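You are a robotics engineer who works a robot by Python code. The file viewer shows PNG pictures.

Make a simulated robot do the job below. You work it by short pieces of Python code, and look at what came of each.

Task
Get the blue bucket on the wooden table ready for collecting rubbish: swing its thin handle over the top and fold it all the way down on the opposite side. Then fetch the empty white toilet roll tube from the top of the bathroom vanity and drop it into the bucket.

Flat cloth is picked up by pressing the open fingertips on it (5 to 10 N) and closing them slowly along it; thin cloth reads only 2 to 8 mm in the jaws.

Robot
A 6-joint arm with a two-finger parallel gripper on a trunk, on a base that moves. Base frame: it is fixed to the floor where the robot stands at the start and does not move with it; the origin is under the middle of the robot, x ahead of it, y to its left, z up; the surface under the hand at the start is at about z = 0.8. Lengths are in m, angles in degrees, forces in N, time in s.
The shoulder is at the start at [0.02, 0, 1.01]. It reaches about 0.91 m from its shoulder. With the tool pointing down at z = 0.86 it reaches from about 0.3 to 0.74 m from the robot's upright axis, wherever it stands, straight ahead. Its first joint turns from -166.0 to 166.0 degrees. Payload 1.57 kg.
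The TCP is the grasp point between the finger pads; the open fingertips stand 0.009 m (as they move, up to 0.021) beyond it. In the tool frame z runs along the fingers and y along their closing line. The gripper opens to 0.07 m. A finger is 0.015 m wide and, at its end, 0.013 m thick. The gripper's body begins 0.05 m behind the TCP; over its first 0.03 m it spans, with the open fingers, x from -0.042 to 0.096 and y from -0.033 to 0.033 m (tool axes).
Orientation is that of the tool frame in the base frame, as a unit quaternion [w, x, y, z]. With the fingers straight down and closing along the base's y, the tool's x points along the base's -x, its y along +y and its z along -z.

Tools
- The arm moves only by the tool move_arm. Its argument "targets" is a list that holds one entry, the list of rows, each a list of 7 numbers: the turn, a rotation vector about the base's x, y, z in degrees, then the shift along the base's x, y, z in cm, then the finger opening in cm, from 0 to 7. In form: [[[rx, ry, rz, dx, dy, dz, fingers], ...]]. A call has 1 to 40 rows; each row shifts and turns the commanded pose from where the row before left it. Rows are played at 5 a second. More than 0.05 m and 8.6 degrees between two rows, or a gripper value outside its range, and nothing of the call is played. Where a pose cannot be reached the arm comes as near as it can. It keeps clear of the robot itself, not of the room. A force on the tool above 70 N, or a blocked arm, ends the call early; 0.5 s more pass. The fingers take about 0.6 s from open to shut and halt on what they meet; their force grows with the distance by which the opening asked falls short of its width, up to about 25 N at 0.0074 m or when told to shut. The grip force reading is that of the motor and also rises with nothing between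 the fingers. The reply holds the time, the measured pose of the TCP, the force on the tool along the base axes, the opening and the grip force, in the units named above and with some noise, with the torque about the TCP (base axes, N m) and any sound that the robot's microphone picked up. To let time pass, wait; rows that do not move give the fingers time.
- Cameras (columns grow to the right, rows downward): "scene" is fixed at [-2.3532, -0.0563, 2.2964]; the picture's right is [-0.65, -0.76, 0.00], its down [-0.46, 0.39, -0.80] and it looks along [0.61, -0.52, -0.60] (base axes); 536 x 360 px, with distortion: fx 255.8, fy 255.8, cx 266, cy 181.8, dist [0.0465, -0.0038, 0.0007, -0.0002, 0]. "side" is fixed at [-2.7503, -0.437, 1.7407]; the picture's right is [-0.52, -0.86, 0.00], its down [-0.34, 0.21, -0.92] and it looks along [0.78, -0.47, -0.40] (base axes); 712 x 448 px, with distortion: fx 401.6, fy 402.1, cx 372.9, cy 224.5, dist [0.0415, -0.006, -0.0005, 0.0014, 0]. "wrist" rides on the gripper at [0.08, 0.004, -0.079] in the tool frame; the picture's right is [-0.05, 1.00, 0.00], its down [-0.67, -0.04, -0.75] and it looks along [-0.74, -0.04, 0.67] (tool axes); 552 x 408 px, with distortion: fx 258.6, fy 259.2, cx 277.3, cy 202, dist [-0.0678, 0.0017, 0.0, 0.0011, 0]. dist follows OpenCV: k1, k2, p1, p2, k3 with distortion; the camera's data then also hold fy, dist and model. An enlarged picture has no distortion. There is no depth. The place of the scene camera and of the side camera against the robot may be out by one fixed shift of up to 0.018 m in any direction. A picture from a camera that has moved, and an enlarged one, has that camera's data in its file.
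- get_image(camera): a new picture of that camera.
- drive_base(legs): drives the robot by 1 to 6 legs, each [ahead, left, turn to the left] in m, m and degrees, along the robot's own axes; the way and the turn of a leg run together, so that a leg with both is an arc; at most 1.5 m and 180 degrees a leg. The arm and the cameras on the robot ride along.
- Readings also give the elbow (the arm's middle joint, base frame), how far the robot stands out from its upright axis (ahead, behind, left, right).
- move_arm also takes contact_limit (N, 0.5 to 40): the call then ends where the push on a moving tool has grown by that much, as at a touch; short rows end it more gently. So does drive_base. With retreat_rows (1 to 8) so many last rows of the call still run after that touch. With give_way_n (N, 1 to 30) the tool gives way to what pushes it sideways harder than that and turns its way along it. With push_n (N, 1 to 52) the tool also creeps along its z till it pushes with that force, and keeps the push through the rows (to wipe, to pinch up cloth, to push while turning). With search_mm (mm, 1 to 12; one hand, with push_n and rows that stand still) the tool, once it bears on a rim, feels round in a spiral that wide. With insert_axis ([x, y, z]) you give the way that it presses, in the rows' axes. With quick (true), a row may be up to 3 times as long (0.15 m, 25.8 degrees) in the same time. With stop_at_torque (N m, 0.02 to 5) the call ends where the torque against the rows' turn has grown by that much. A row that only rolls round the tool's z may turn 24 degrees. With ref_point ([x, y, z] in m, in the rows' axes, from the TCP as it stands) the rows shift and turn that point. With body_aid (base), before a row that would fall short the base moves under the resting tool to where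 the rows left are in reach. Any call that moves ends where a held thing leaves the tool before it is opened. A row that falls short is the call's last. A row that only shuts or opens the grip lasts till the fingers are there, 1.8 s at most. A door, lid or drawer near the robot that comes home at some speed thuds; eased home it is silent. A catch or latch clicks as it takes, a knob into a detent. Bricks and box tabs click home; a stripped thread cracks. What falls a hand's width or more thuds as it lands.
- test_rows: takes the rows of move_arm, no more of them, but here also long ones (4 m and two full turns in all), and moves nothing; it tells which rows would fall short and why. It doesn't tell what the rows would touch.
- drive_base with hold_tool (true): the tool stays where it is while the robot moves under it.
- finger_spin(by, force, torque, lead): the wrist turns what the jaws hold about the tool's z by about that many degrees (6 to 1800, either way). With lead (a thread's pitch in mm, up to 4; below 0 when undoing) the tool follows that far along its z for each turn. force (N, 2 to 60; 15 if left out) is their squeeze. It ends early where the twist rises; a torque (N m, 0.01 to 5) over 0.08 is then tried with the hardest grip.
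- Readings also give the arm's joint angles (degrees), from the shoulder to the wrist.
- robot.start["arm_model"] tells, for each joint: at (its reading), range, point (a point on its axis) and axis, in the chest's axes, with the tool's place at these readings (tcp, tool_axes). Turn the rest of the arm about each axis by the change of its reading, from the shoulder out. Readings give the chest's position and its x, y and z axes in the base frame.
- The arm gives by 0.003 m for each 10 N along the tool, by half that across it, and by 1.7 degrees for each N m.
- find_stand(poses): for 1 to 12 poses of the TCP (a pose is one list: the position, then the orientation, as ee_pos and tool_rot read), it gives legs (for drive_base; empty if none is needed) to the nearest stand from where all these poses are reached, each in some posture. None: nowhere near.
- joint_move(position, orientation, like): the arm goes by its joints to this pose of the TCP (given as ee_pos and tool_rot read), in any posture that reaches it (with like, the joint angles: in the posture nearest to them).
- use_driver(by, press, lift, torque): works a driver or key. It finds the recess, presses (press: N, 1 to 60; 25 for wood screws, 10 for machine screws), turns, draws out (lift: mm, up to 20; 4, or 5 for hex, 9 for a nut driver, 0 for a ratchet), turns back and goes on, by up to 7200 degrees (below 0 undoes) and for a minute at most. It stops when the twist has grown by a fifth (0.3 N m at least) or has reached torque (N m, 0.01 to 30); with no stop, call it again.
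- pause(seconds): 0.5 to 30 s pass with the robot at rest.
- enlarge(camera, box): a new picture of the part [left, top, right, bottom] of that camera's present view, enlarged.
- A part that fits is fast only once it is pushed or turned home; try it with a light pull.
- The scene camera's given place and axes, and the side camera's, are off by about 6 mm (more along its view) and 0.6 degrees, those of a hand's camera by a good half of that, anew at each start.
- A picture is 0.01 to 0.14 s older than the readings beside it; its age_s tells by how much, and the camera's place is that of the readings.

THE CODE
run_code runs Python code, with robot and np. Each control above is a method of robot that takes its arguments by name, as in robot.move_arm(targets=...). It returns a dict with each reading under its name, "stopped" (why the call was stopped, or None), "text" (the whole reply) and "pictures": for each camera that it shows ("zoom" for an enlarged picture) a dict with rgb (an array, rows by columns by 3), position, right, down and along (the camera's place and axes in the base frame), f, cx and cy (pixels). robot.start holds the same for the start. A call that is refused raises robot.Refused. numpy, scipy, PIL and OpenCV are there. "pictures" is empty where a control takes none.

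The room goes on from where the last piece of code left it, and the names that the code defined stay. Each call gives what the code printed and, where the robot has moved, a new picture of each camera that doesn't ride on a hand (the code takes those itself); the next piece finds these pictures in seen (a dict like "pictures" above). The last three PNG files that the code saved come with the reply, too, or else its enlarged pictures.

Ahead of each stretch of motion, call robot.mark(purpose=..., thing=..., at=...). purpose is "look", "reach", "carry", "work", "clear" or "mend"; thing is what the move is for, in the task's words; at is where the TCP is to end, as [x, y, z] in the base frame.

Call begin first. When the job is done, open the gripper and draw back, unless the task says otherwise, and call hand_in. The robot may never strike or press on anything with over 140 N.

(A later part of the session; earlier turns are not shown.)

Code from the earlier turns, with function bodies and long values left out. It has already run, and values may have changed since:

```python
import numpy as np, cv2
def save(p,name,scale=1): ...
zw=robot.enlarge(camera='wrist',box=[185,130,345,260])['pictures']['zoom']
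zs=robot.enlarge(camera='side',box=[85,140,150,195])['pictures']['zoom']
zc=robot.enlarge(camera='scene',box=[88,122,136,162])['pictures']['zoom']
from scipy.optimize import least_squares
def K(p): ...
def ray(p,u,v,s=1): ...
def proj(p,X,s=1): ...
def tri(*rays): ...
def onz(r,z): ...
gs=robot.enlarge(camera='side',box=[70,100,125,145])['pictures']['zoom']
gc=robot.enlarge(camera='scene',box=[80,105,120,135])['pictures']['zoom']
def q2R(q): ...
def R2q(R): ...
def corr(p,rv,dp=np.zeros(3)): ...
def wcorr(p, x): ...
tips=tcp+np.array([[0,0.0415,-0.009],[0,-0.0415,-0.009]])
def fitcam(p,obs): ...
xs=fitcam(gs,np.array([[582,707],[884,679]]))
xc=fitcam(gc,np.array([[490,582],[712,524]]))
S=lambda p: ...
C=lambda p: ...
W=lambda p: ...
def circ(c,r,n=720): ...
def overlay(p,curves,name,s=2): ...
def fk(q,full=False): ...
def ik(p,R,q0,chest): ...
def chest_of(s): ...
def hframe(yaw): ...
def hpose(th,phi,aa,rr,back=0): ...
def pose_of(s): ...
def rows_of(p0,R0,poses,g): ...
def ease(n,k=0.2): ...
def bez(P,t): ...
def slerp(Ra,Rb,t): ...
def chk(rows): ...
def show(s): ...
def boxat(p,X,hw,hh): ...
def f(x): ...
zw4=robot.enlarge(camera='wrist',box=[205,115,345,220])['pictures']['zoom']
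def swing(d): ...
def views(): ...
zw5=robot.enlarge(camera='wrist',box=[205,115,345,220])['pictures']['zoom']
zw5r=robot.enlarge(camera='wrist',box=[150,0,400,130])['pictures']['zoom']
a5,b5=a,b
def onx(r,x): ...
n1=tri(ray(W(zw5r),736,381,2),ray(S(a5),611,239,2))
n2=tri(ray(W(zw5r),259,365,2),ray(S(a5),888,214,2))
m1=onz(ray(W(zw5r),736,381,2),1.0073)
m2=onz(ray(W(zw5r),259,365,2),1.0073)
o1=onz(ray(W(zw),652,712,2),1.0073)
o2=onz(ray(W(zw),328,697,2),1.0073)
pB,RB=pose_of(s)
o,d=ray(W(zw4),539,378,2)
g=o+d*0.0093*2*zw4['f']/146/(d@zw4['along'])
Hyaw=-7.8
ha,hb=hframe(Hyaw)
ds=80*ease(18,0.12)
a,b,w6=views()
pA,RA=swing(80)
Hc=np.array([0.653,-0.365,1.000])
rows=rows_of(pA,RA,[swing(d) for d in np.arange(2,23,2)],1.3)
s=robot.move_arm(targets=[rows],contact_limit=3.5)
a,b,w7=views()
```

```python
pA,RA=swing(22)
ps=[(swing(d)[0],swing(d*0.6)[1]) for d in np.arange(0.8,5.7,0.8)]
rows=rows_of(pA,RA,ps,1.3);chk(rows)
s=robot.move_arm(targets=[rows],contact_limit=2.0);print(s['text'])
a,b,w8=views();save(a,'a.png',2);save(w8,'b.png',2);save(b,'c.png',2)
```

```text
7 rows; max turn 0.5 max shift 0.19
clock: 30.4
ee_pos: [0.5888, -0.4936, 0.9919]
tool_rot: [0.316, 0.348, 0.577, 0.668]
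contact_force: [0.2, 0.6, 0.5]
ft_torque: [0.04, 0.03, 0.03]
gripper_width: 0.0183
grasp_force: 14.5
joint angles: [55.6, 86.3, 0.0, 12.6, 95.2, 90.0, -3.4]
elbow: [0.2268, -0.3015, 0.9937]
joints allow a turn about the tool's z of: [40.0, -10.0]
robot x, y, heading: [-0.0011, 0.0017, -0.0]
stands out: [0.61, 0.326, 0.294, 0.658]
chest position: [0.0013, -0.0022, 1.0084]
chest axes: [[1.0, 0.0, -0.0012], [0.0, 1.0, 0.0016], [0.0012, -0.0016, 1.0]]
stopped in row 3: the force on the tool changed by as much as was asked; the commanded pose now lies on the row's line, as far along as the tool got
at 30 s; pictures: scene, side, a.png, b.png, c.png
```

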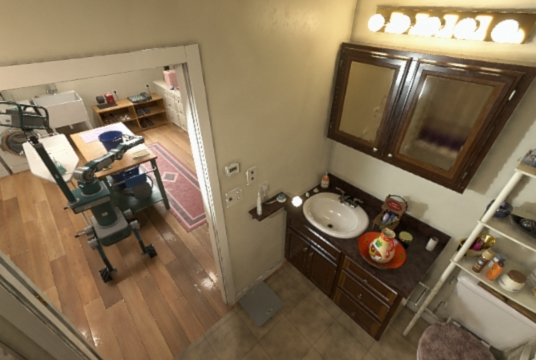

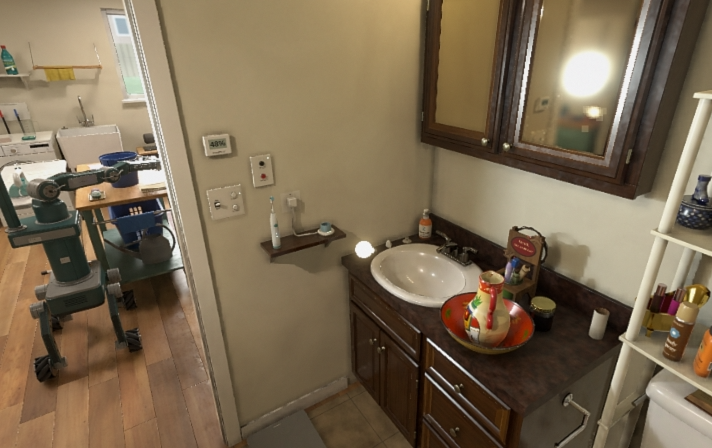

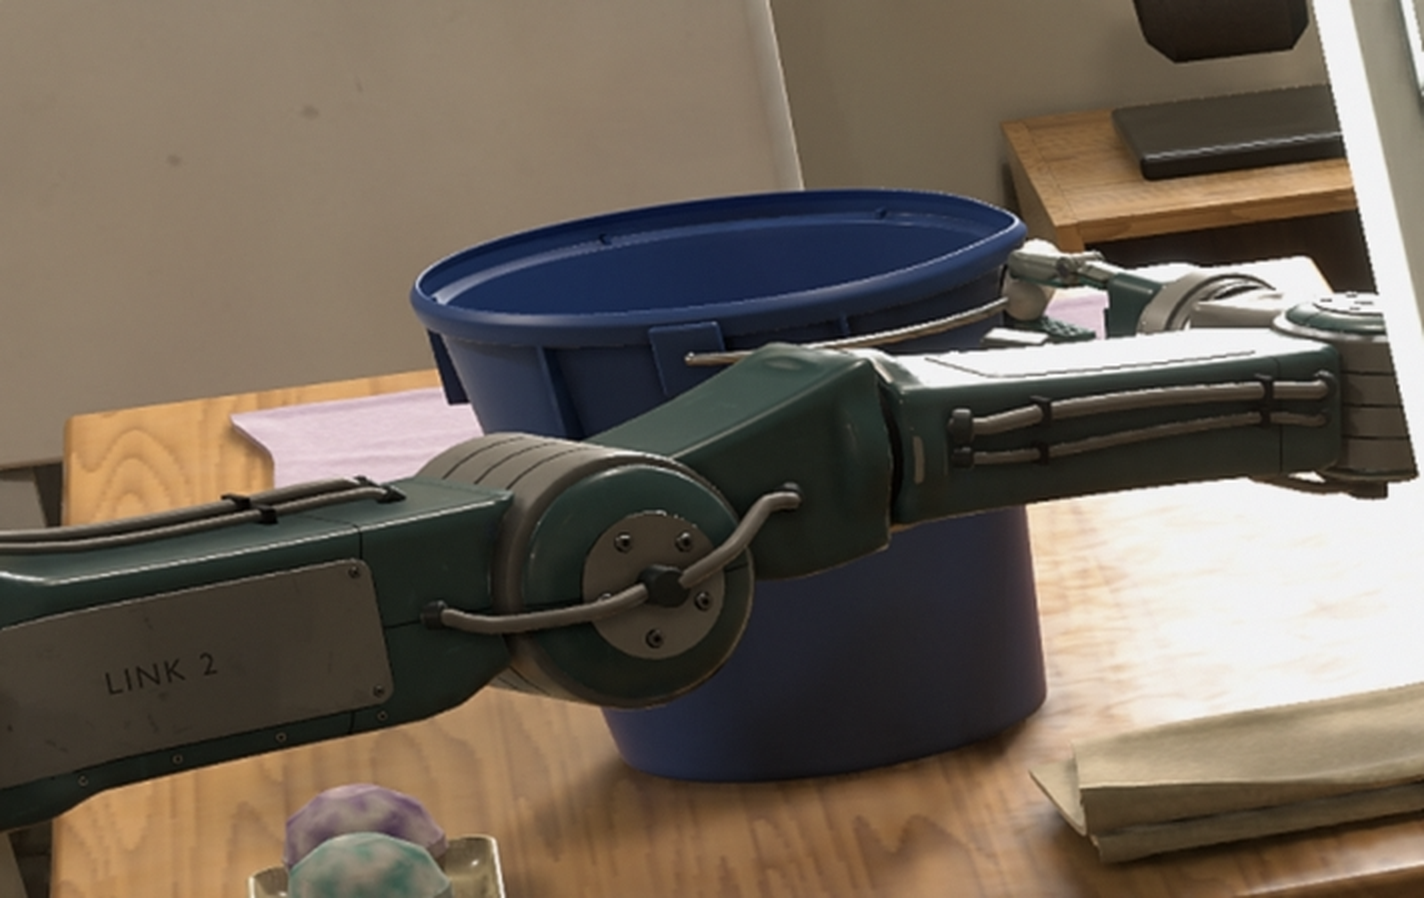

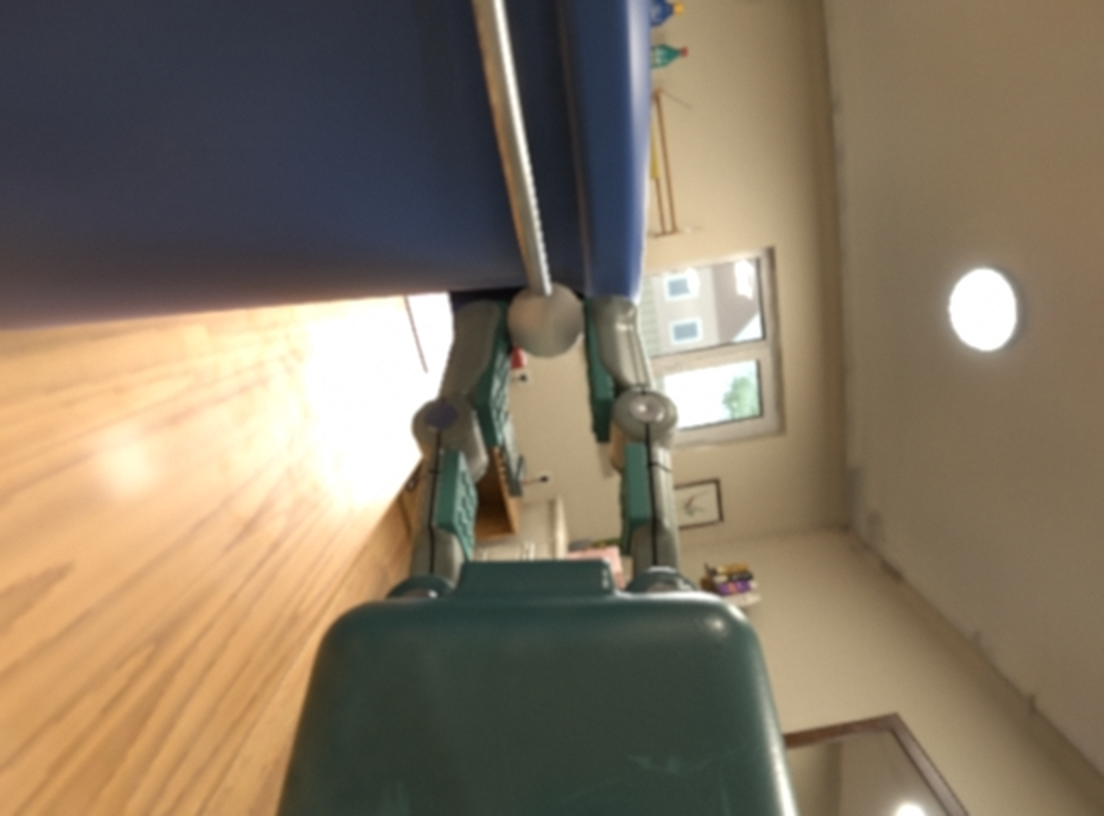

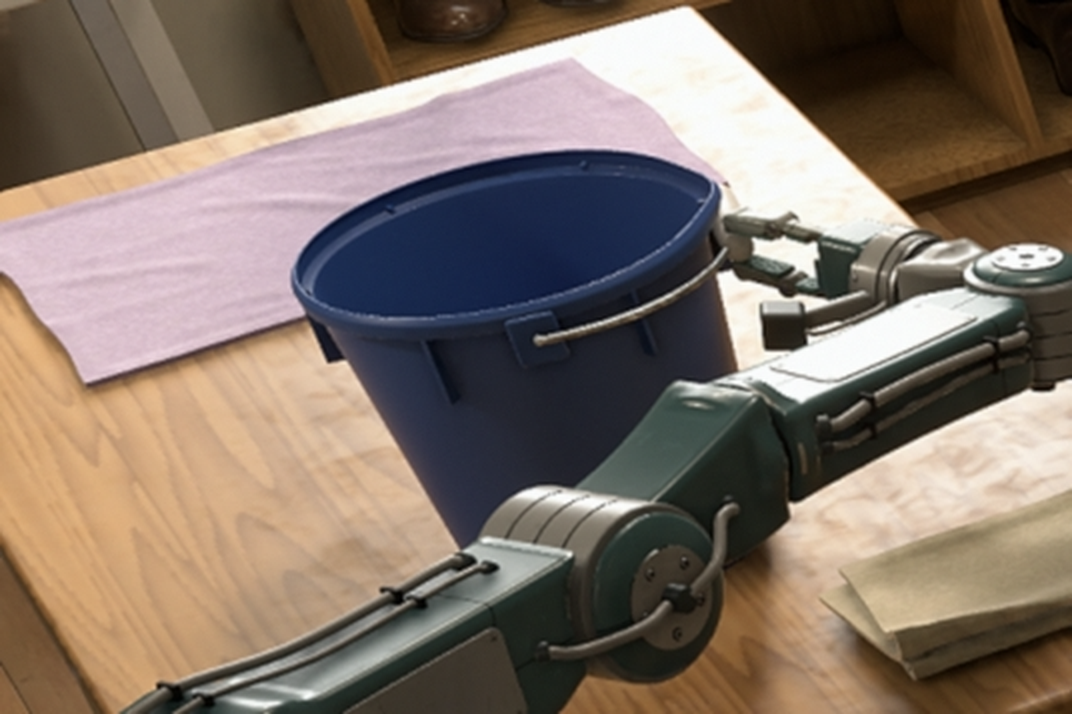

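```python
s=robot.move_arm(targets=[[[0,0,0,0,0.015,-0.13,1.3]]*5+[[0,0,0,0,0,0,1.3]]*2],contact_limit=4.0);print(s['text'])
a,b,w9=views();save(a,'a.png',2);save(w9,'b.png',2)
```

```text
clock: 31.6
ee_pos: [0.5889, -0.4935, 0.9919]
tool_rot: [0.318, 0.347, 0.577, 0.667]
contact_force: [0.8, -0.9, 1.4]
ft_torque: [0.06, 0.01, 0.0]
gripper_width: 0.0183
grasp_force: 14.3
joint angles: [55.6, 86.4, 0.0, 12.6, 95.3, 90.0, -3.6]
elbow: [0.2268, -0.3015, 0.9937]
joints allow a turn about the tool's z of: [170.0, -170.0]
robot x, y, heading: [-0.0011, 0.0017, -0.0]
stands out: [0.61, 0.326, 0.294, 0.658]
chest position: [0.0013, -0.0022, 1.0084]
chest axes: [[1.0, 0.0001, -0.0012], [-0.0001, 1.0, 0.0016], [0.0012, -0.0016, 1.0]]
stopped in row 4: the force on the tool changed by as much as was asked; the commanded pose now lies on the row's line, as far along as the tool got
at 32 s; pictures: scene, side, a.png, b.png
```

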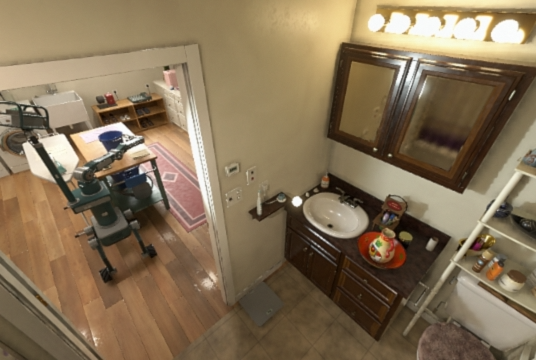

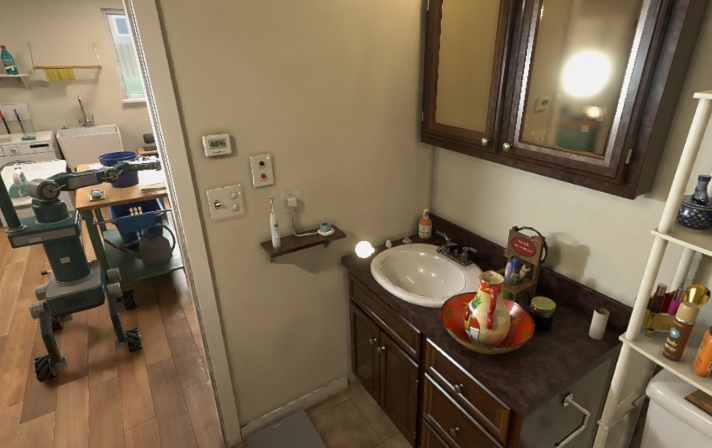

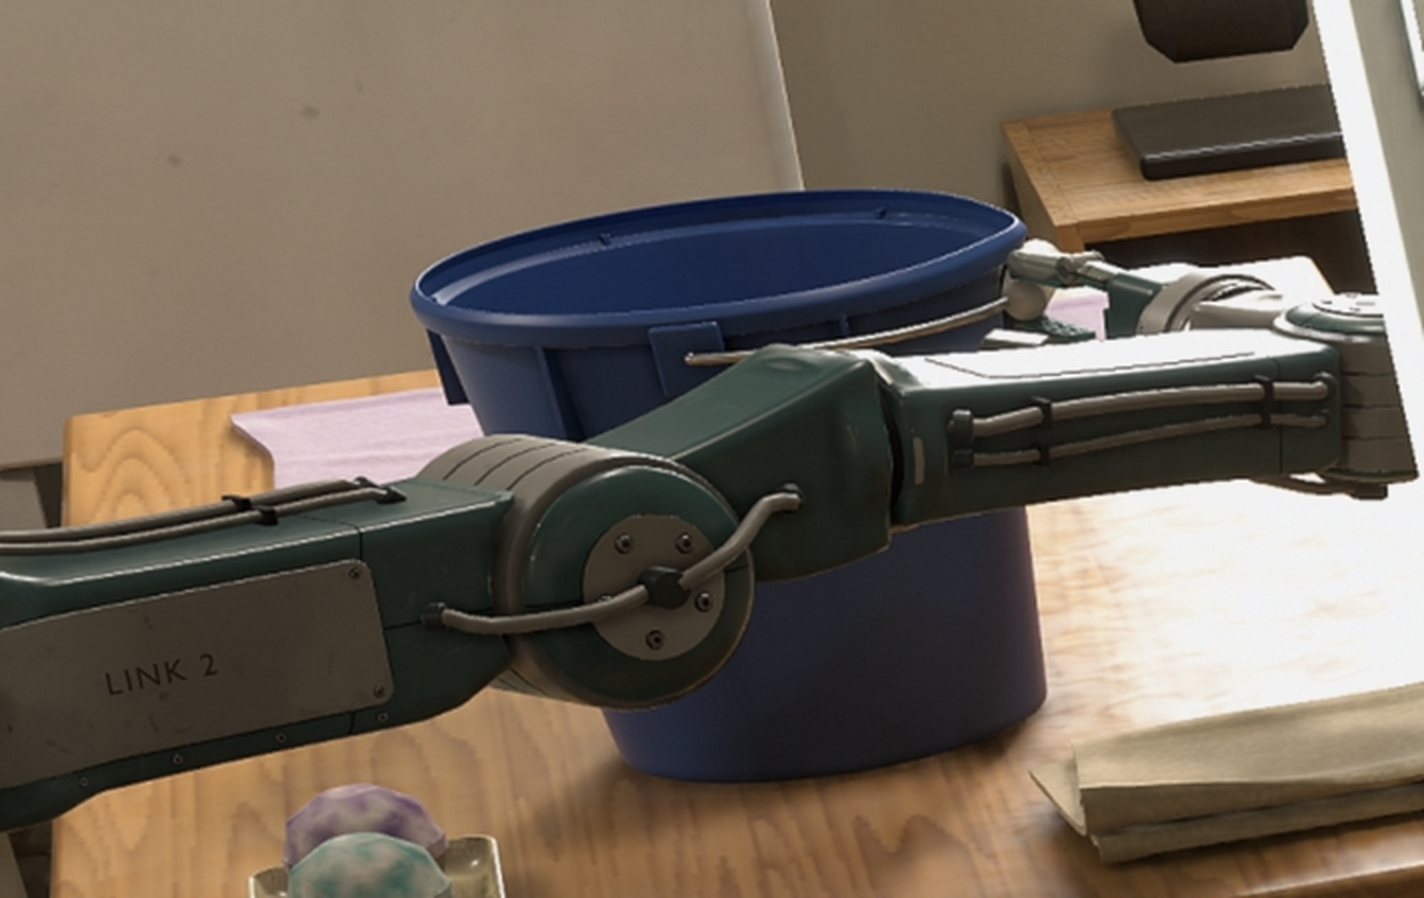

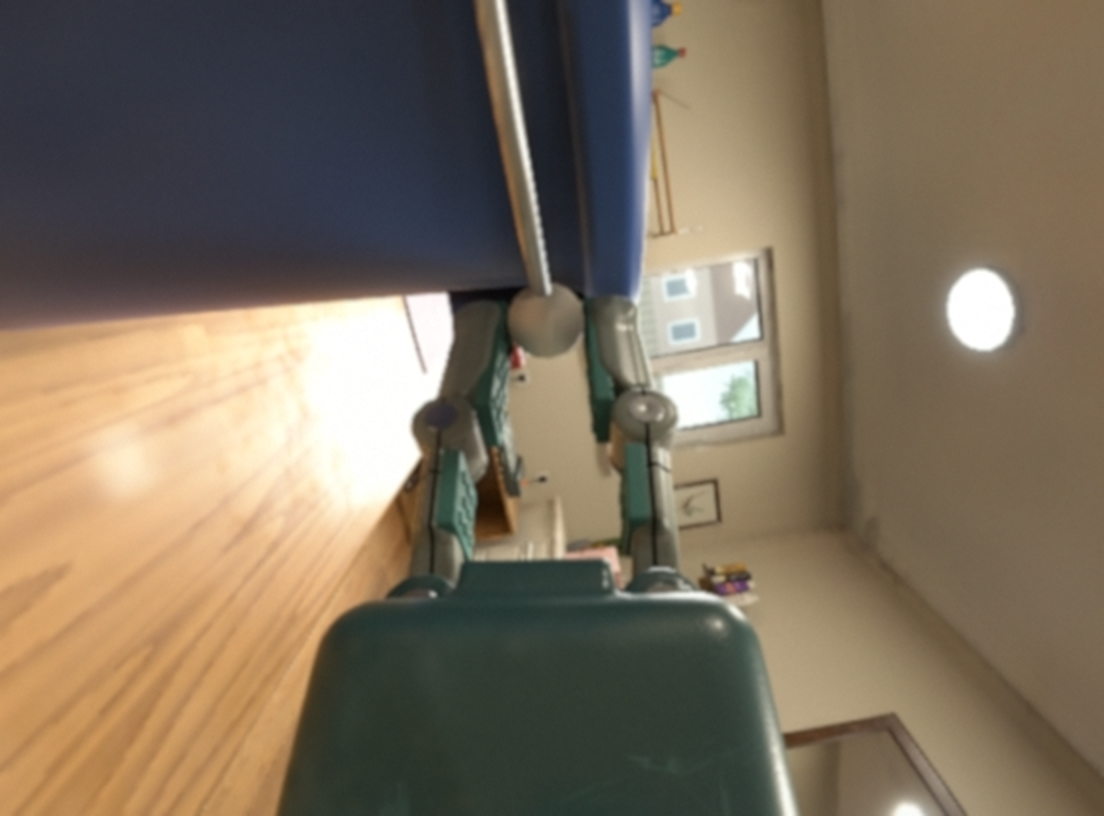

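```python
fs=robot.enlarge(camera='side',box=[0,0,712,448])['pictures']['zoom']
fc=robot.enlarge(camera='scene',box=[0,0,536,360])['pictures']['zoom']
sd=seen['side'];sc=seen['scene']
save(sd,'a.png',2);save(sc,'b.png',3)
ts=robot.enlarge(camera='side',box=[500,240,700,400])['pictures']['zoom'];save(ts,'c.png',2)
print({k:v for k,v in sd.items() if k!='rgb'})
```

```text
{'position': array([-2.7503, -0.437 ,  1.7407]), 'right': array([-0.518 , -0.8554,  0.    ]), 'down': array([-0.3449,  0.2089, -0.9151]), 'along': array([ 0.7828, -0.4741, -0.4032]), 'f': 401.6, 'cx': 372.9, 'cy': 224.5, 'fy': 402.1, 'dist': array([ 0.0415, -0.006 , -0.0005,  0.0014,  0.    ]), 'model': 'radial', 'age_s': 0.087}
at 32 s; pictures: a.png, b.png, c.png
```

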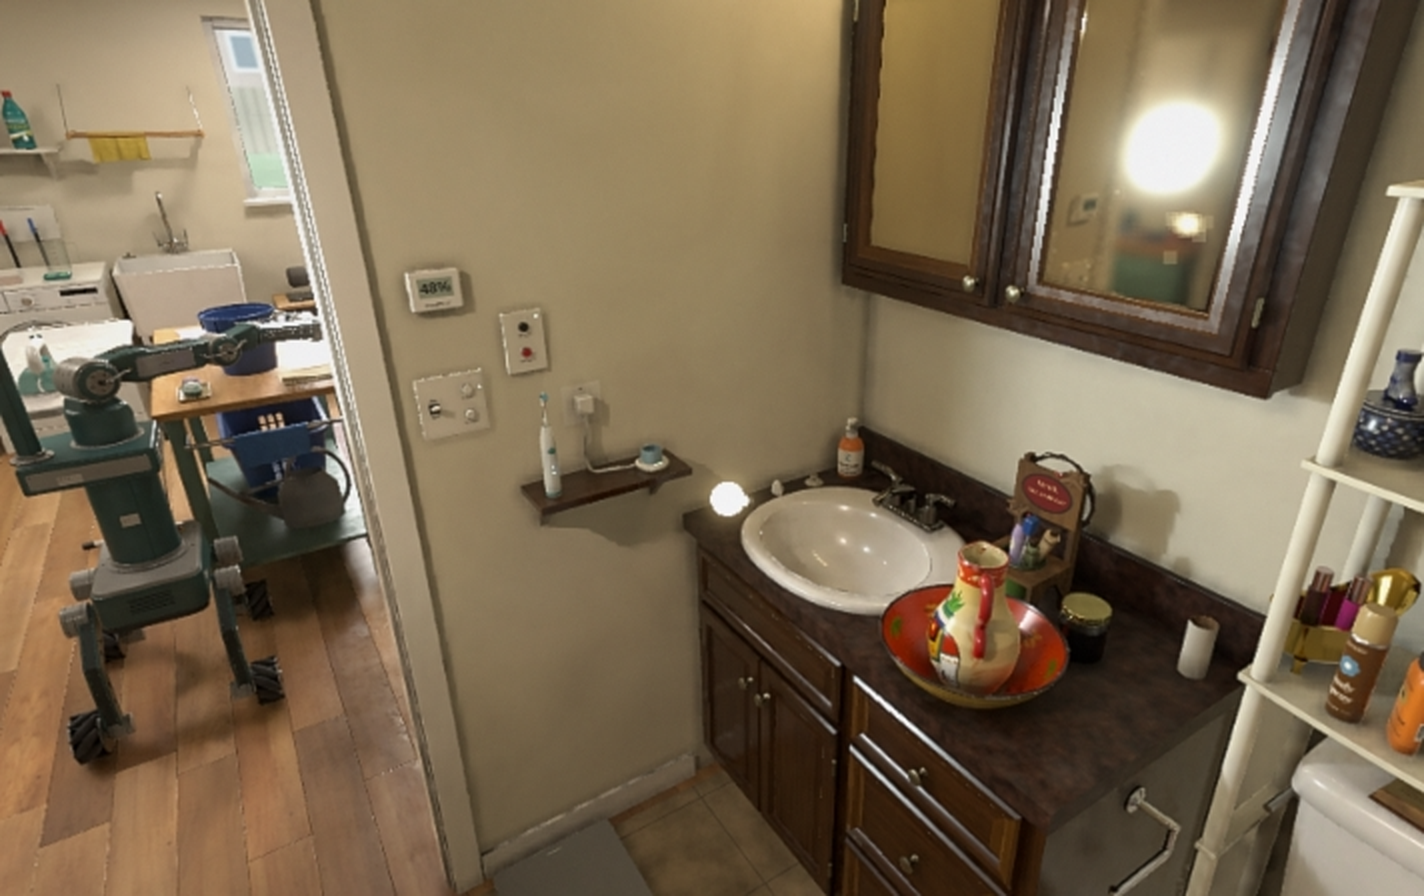

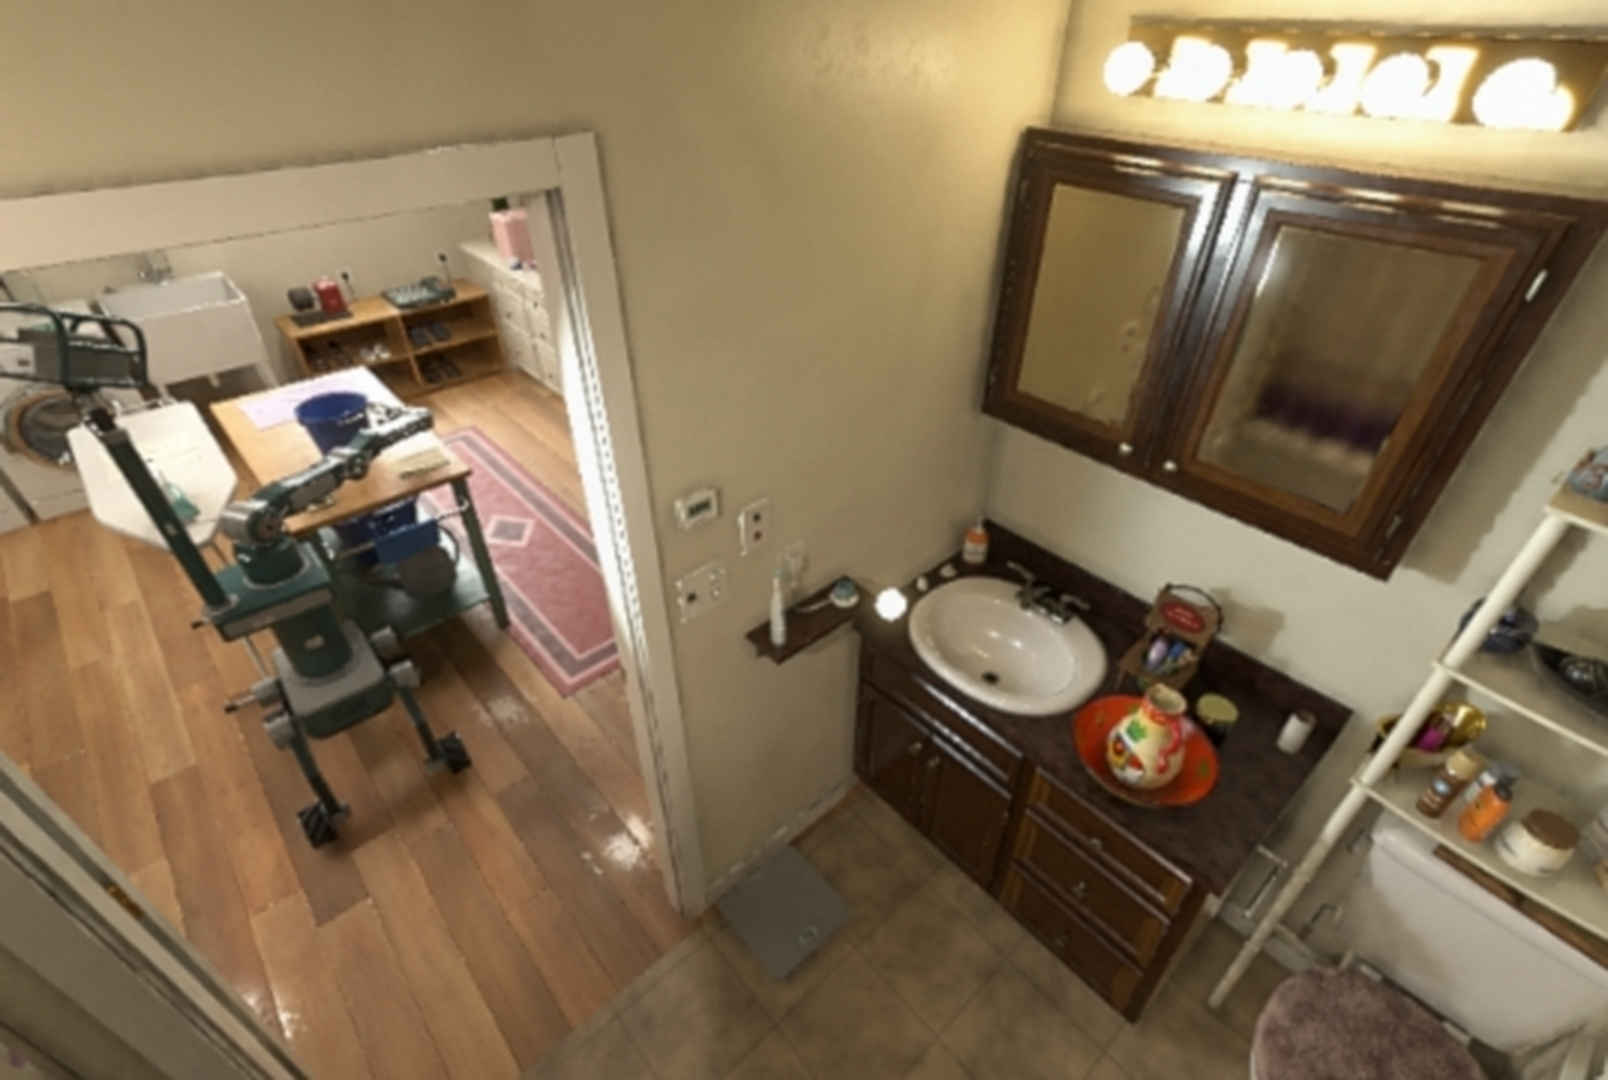

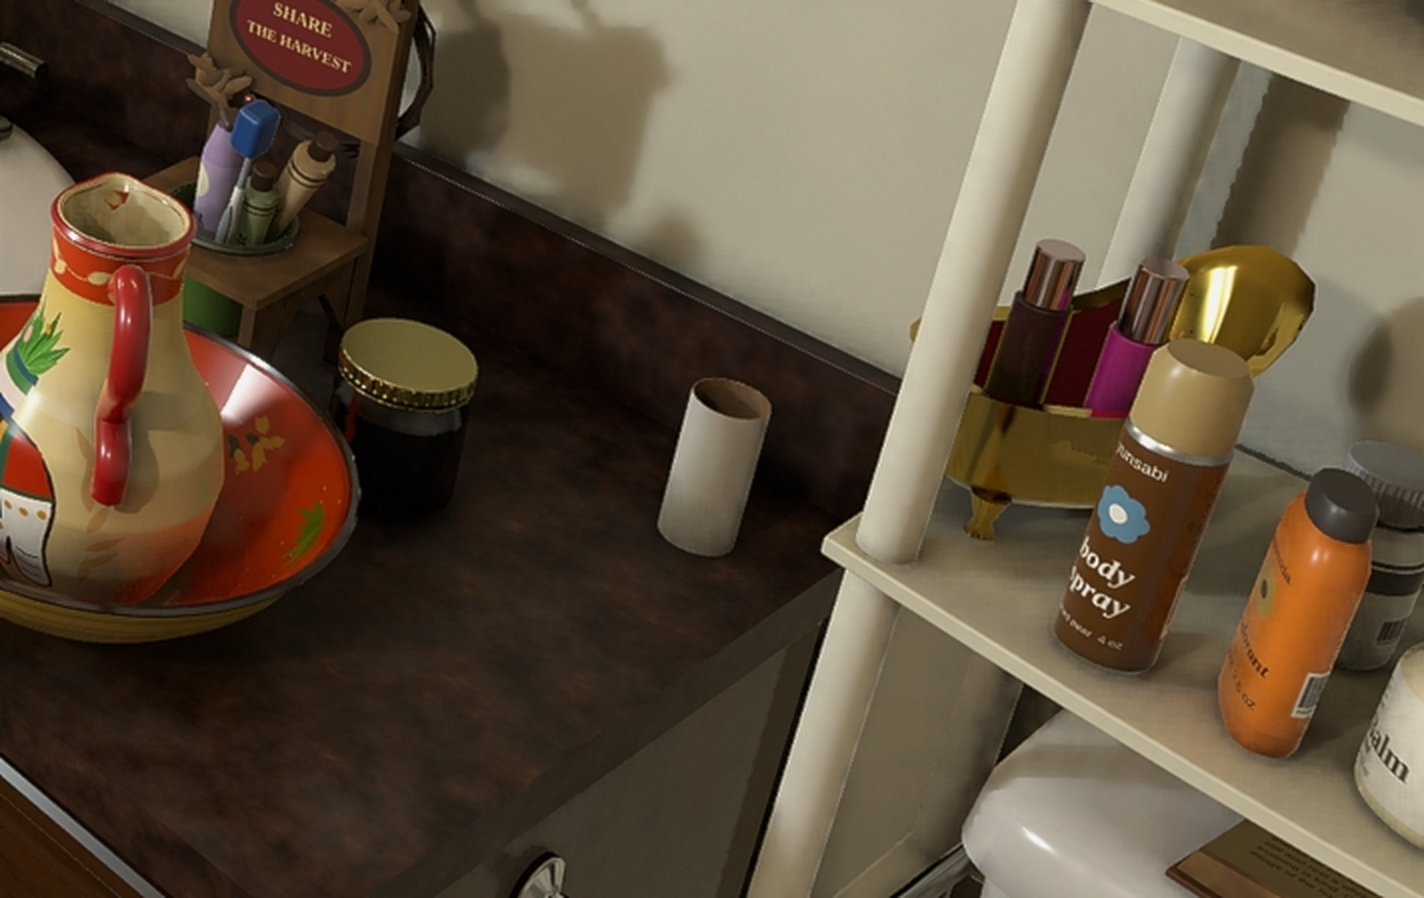

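```python
tc=robot.enlarge(camera='scene',box=[370,200,500,300])['pictures']['zoom'];save(tc,'a.png',2)
flc=robot.enlarge(camera='scene',box=[200,180,536,360])['pictures']['zoom'];save(flc,'b.png',3)
dc=robot.enlarge(camera='scene',box=[0,160,290,360])['pictures']['zoom'];save(dc,'c.png',3)
```

```text
at 32 s; pictures: a.png, b.png, c.png
```

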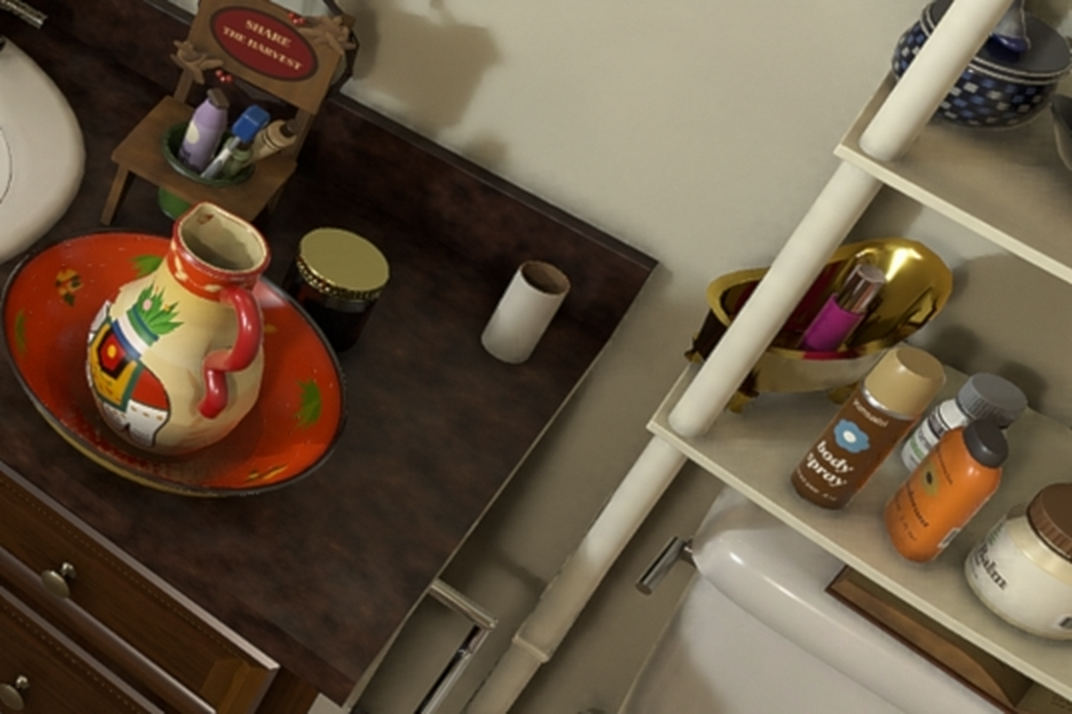

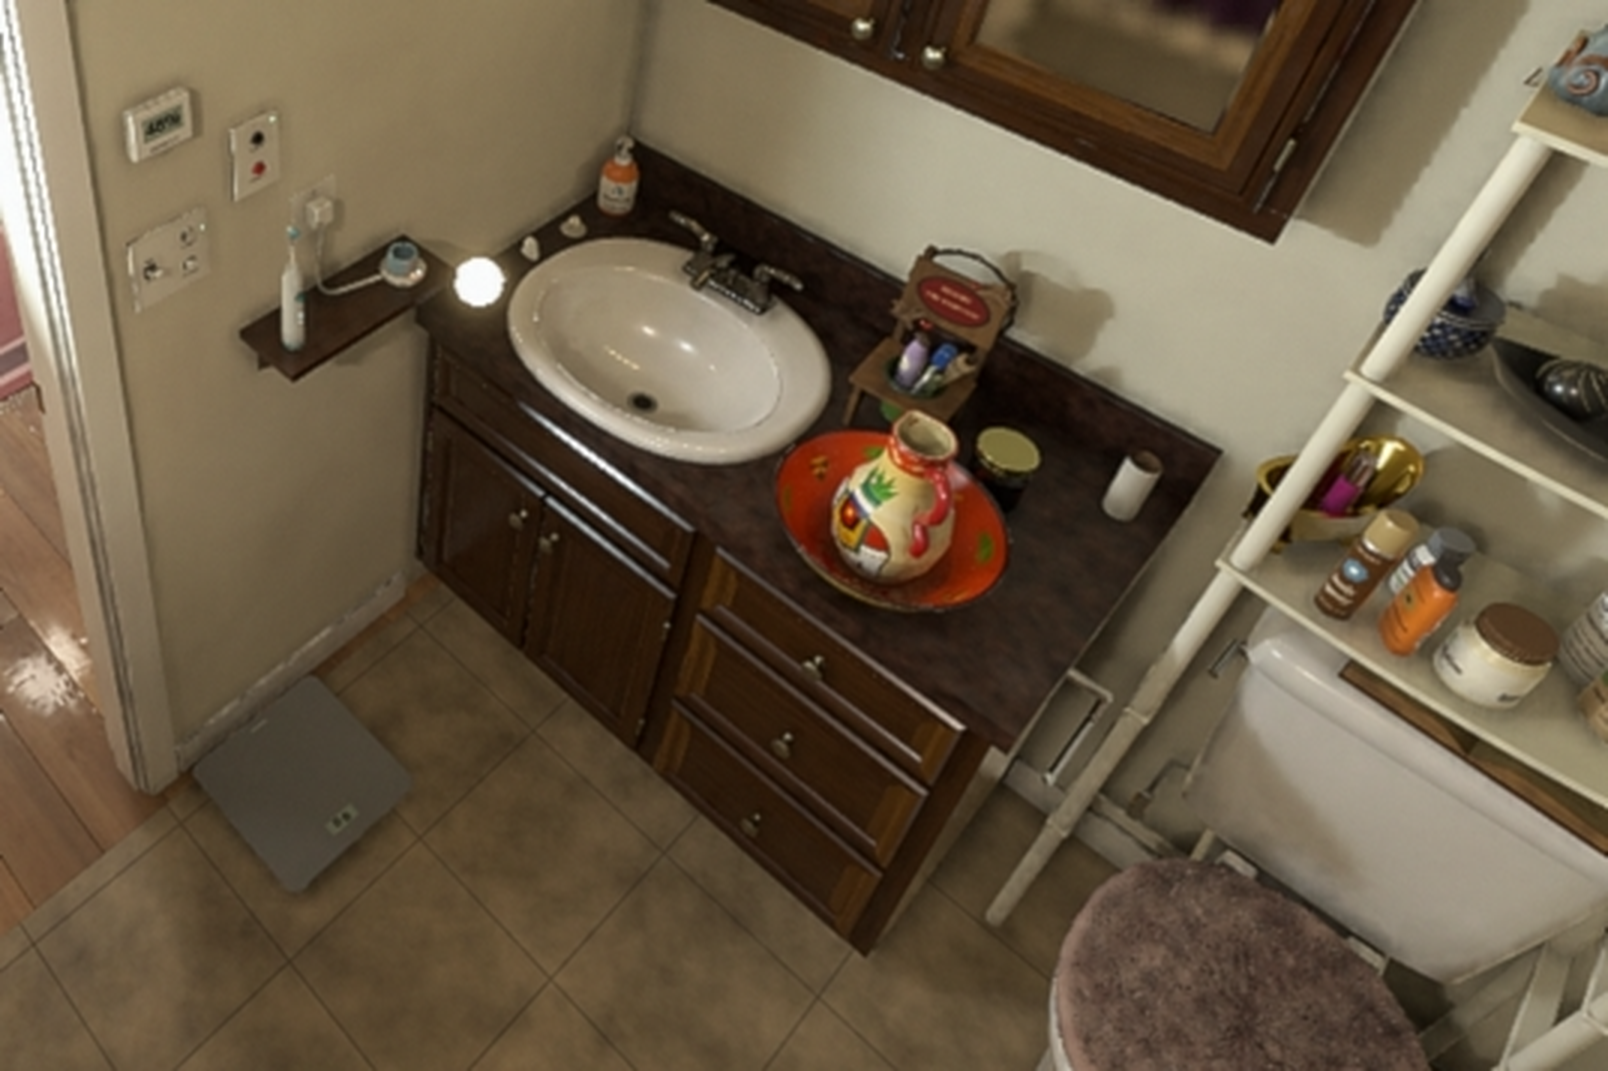

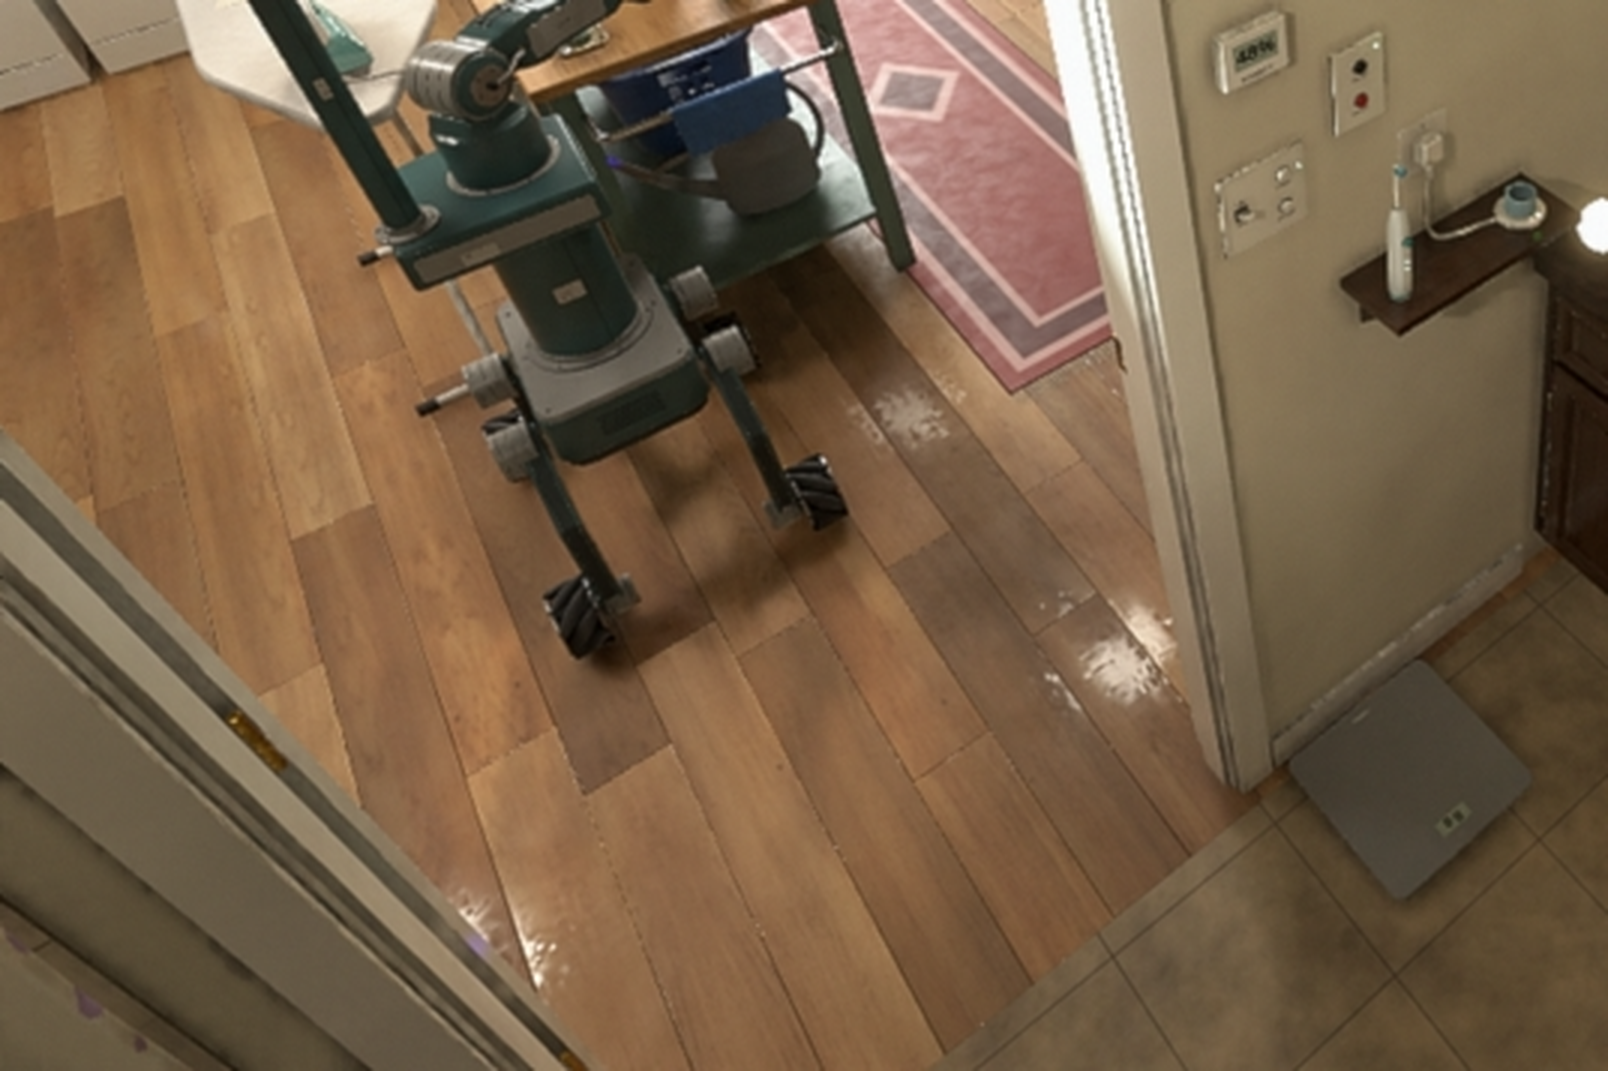

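```python
pairs={
'tubetop':((ts,731,398,2),(tc,546,277,2)),
'tubebase':((ts,697,535,2),(tc,506,345,2)),
'jarlid':((ts,409,356,2),(tc,344,259,2)),
'shelfcorner':((ts,823,541,2),(tc,649,423,2)),
'flower':((ts,1119,514,2),(tc,850,437,2)),
'jugmouth':((ts,122,213,2),(tc,221,239,2)),
'plaque':((ts,1168,872,2),(tc,826,590,2)),
'redbtn':((sd,527,352,2),(flc,259,168,3)),
'knob1':((sd,968,283,2),(flc,862,28,3)),
'knob2':((sd,1013,293,2),(flc,933,57,3)),
'cabcorner':((sd,1267,399,2),(flc,1273,244,3)),
'smallshelf':((sd,543,511,2),(flc,293,376,3)),
'drawerknob':((sd,914,777,2),(flc,811,669,3)),
'shelf2':((sd,1302,463,2),(flc,1345,375,3)),
'scalecorner':((sd,606,819,2),(flc,314,675,3)),
'pivot':((zs,663,360,2),(zc,518,346,2)),
'cloth':((zs,283,548,2),(zc,86,382,2)),
}
vert=[('s',sd,(311,0),(482,850),2),('s',ts,(1016,0),(857,545),2),('c',sc,(594,133),(706,900),3),('c',sc,(1028,128),(983,410),3),('c',flc,(1530,150),(997,917),3)]
def allres(x):
    Sx=lambda p:corr(p,x[:3],x[3:6]); Cx=lambda p:corr(p,x[6:9],x[9:12])
    out=[*((proj(Sx(gs),tips,2)-np.array([[582,707],[884,679]]))/6).ravel(),*((proj(Cx(gc),tips,2)-np.array([[490,582],[712,524]]))/6).ravel()]
    for n,(a,b) in pairs.items():
        o1,d1=ray(Sx(a[0]),*a[1:]);o2,d2=ray(Cx(b[0]),*b[1:]);nn=np.cross(d1,d2);out.append((o2-o1)@nn/np.linalg.norm(nn)/0.003)
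    for c,p,u,v,sc_ in vert:
        F=Sx if c=='s' else Cx
        nn=np.cross(ray(F(p),*u,sc_)[1],ray(F(p),*v,sc_)[1]);out.append(nn[2]/np.linalg.norm(nn)/0.003)
    a,b=pairs['scalecorner'];out.append((tri(ray(Sx(a[0]),*a[1:]),ray(Cx(b[0]),*b[1:]))[0][2]-0.025)/0.02)
    out+=[*(x[:3]/0.008),*(x[3:6]/0.011),*(x[6:9]/0.008),*(x[9:]/0.011)]
    return np.array(out)
r=least_squares(allres,np.r_[xs,xc],x_scale=0.01,loss='soft_l1');print(r.fun.round(1));xs,xc=r.x[:6],r.x[6:];print(np.degrees(xs[:3]),xs[3:],np.degrees(xc[:3]),xc[3:])
M={}
for n,(a,b) in pairs.items():
    M[n],e=tri(ray(S(a[0]),*a[1:]),ray(C(b[0]),*b[1:]));print(n,M[n],e)
for n,p,uv,z in [('jambR in',dc,(1240,793),0),('jambR out',dc,(1205,765),0),('scale1',flc,(297,893),0.02),('scale2',flc,(415,780),0.02),('scale3',flc,(192,770),0.02),('vanL',flc,(420,562),0),('vanR',flc,(866,955),0),('post',flc,(995,922),0),('toiletL',flc,(1050,1000),0.42),('toiletL2',flc,(1055,1070),0.42),('toiletB',flc,(1160,860),0.45),('toiletR',flc,(1428,1070),0.45),('thr1',dc,(930,1068),0),('thr2',dc,(1262,803),0),('tableleg',dc,(905,270),0),('wheelRL',dc,(585,650),0),('wheelRR',dc,(825,522),0),('vantopcorner',flc,(1005,748),M['tubebase'][2]),('splash',flc,(1222,452),M['tubebase'][2]+0.1),('edge',flc,(0,1070),0),('edge',flc,(1040,1070),0)]:
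    print(n,onz(ray(C(p),*uv,3),z))
# left jamb: vertical plane through camera
for uv in[(0,430),(598,1070)]:
    o,d=ray(C(dc),*uv,3);print('left jamb dir',np.degrees(np.arctan2(d[1],d[0])),[onx((o,d),x) for x in(-1.15,-1.05)])
```

```text
[-0.3  0.2  0.3 -0.1 -0.3  0.2  0.3 -0.1 -0.6 -0.3 -0.1  0.1 -0.1  0.1
 -0.1  0.5 -0.2  0.2  0.5  0.2 -0.3  0.4 -0.1  0.3 -0.6 -0.8 -1.3  1.
 -0.1 -0.5  0.3  0.9 -0.6 -0.4  0.1 -0.3 -1.2  1.  -0.1  1.5 -0.5  0.8
 -0.2]
[ 0.3972 -0.291  -0.1627] [ 0.0015 -0.003  -0.013 ] [ 0.4399 -0.0289  0.7058] [-0.0058  0.0083 -0.002 ]
tubetop [-2.1787 -1.6734  0.9102] [0.001, 0.001]
tubebase [-2.1783 -1.676   0.8072] [0.0004, 0.0004]
jarlid [-2.0427 -1.5577  0.9022] [0.0001, 0.0001]
shelfcorner [-2.3122 -1.5136  0.9644] [0.0001, 0.0001]
flower [-2.4217 -1.5256  1.0502] [0.0001, 0.0001]
jugmouth [-1.997  -1.3332  1.0539] [0.0001, 0.0001]
plaque [-2.4735 -1.573   0.8511] [0.0002, 0.0002]
redbtn [-1.2246 -0.8607  1.2705] [0.0007, 0.0007]
knob1 [-1.6397 -1.6142  1.39  ] [0.0003, 0.0003]
knob2 [-1.7438 -1.6212  1.3886] [0.0003, 0.0003]
cabcorner [-2.1783 -1.6807  1.3035] [0.0008, 0.0008]
smallshelf [-1.3355 -0.8233  0.98  ] [0.0003, 0.0003]
drawerknob [-2.009  -1.2131  0.665 ] [0.0004, 0.0004]
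shelf2 [-2.3128 -1.5149  1.2931] [0.0005, 0.0005]
scalecorner [-1.2572 -0.9106  0.0306] [0.0001, 0.0001]
pivot [ 0.5302 -0.3407  1.0047] [0.0005, 0.0005]
cloth [ 1.0881 -0.1486  0.8144] [0.0009, 0.0009]
jambR in [-1.2368 -0.5358  0.    ]
jambR out [-1.1586 -0.5168  0.    ]
scale1 [-1.5506 -0.6337  0.02  ]
scale2 [-1.5347 -0.9234  0.02  ]
scale3 [-1.2567 -0.6198  0.02  ]
vanL [-1.1819 -1.2661  0.    ]
vanR [-2.2254 -1.3035  0.    ]
post [-2.3364 -1.5169  0.    ]
toiletL [-2.4354 -1.2109  0.42  ]
toiletL2 [-2.4777 -1.1371  0.42  ]
toiletB [-2.4483 -1.4857  0.45  ]
toiletR [-2.773  -1.4767  0.45  ]
thr1 [-1.2877  0.027   0.    ]
thr2 [-1.2742 -0.5545  0.    ]
tableleg [ 0.338  -0.6191  0.    ]
wheelRL [-0.2523  0.2335  0.    ]
wheelRR [-0.2558 -0.2053  0.    ]
vantopcorner [-2.2522 -1.2007  0.8072]
splash [-2.238  -1.778   0.9072]
edge [-1.4524 -0.1176  0.    ]
edge [-2.4894 -1.3633  0.    ]
left jamb dir 17.63066772431133 [array([-1.15  ,  0.3363,  1.4927]), array([-1.05  ,  0.3681,  1.4263])]
left jamb dir 17.868206489462583 [array([-1.15  ,  0.3418,  0.2764]), array([-1.05  ,  0.374 ,  0.1095])]
at 32 s; pictures: none, as the robot has not moved
```

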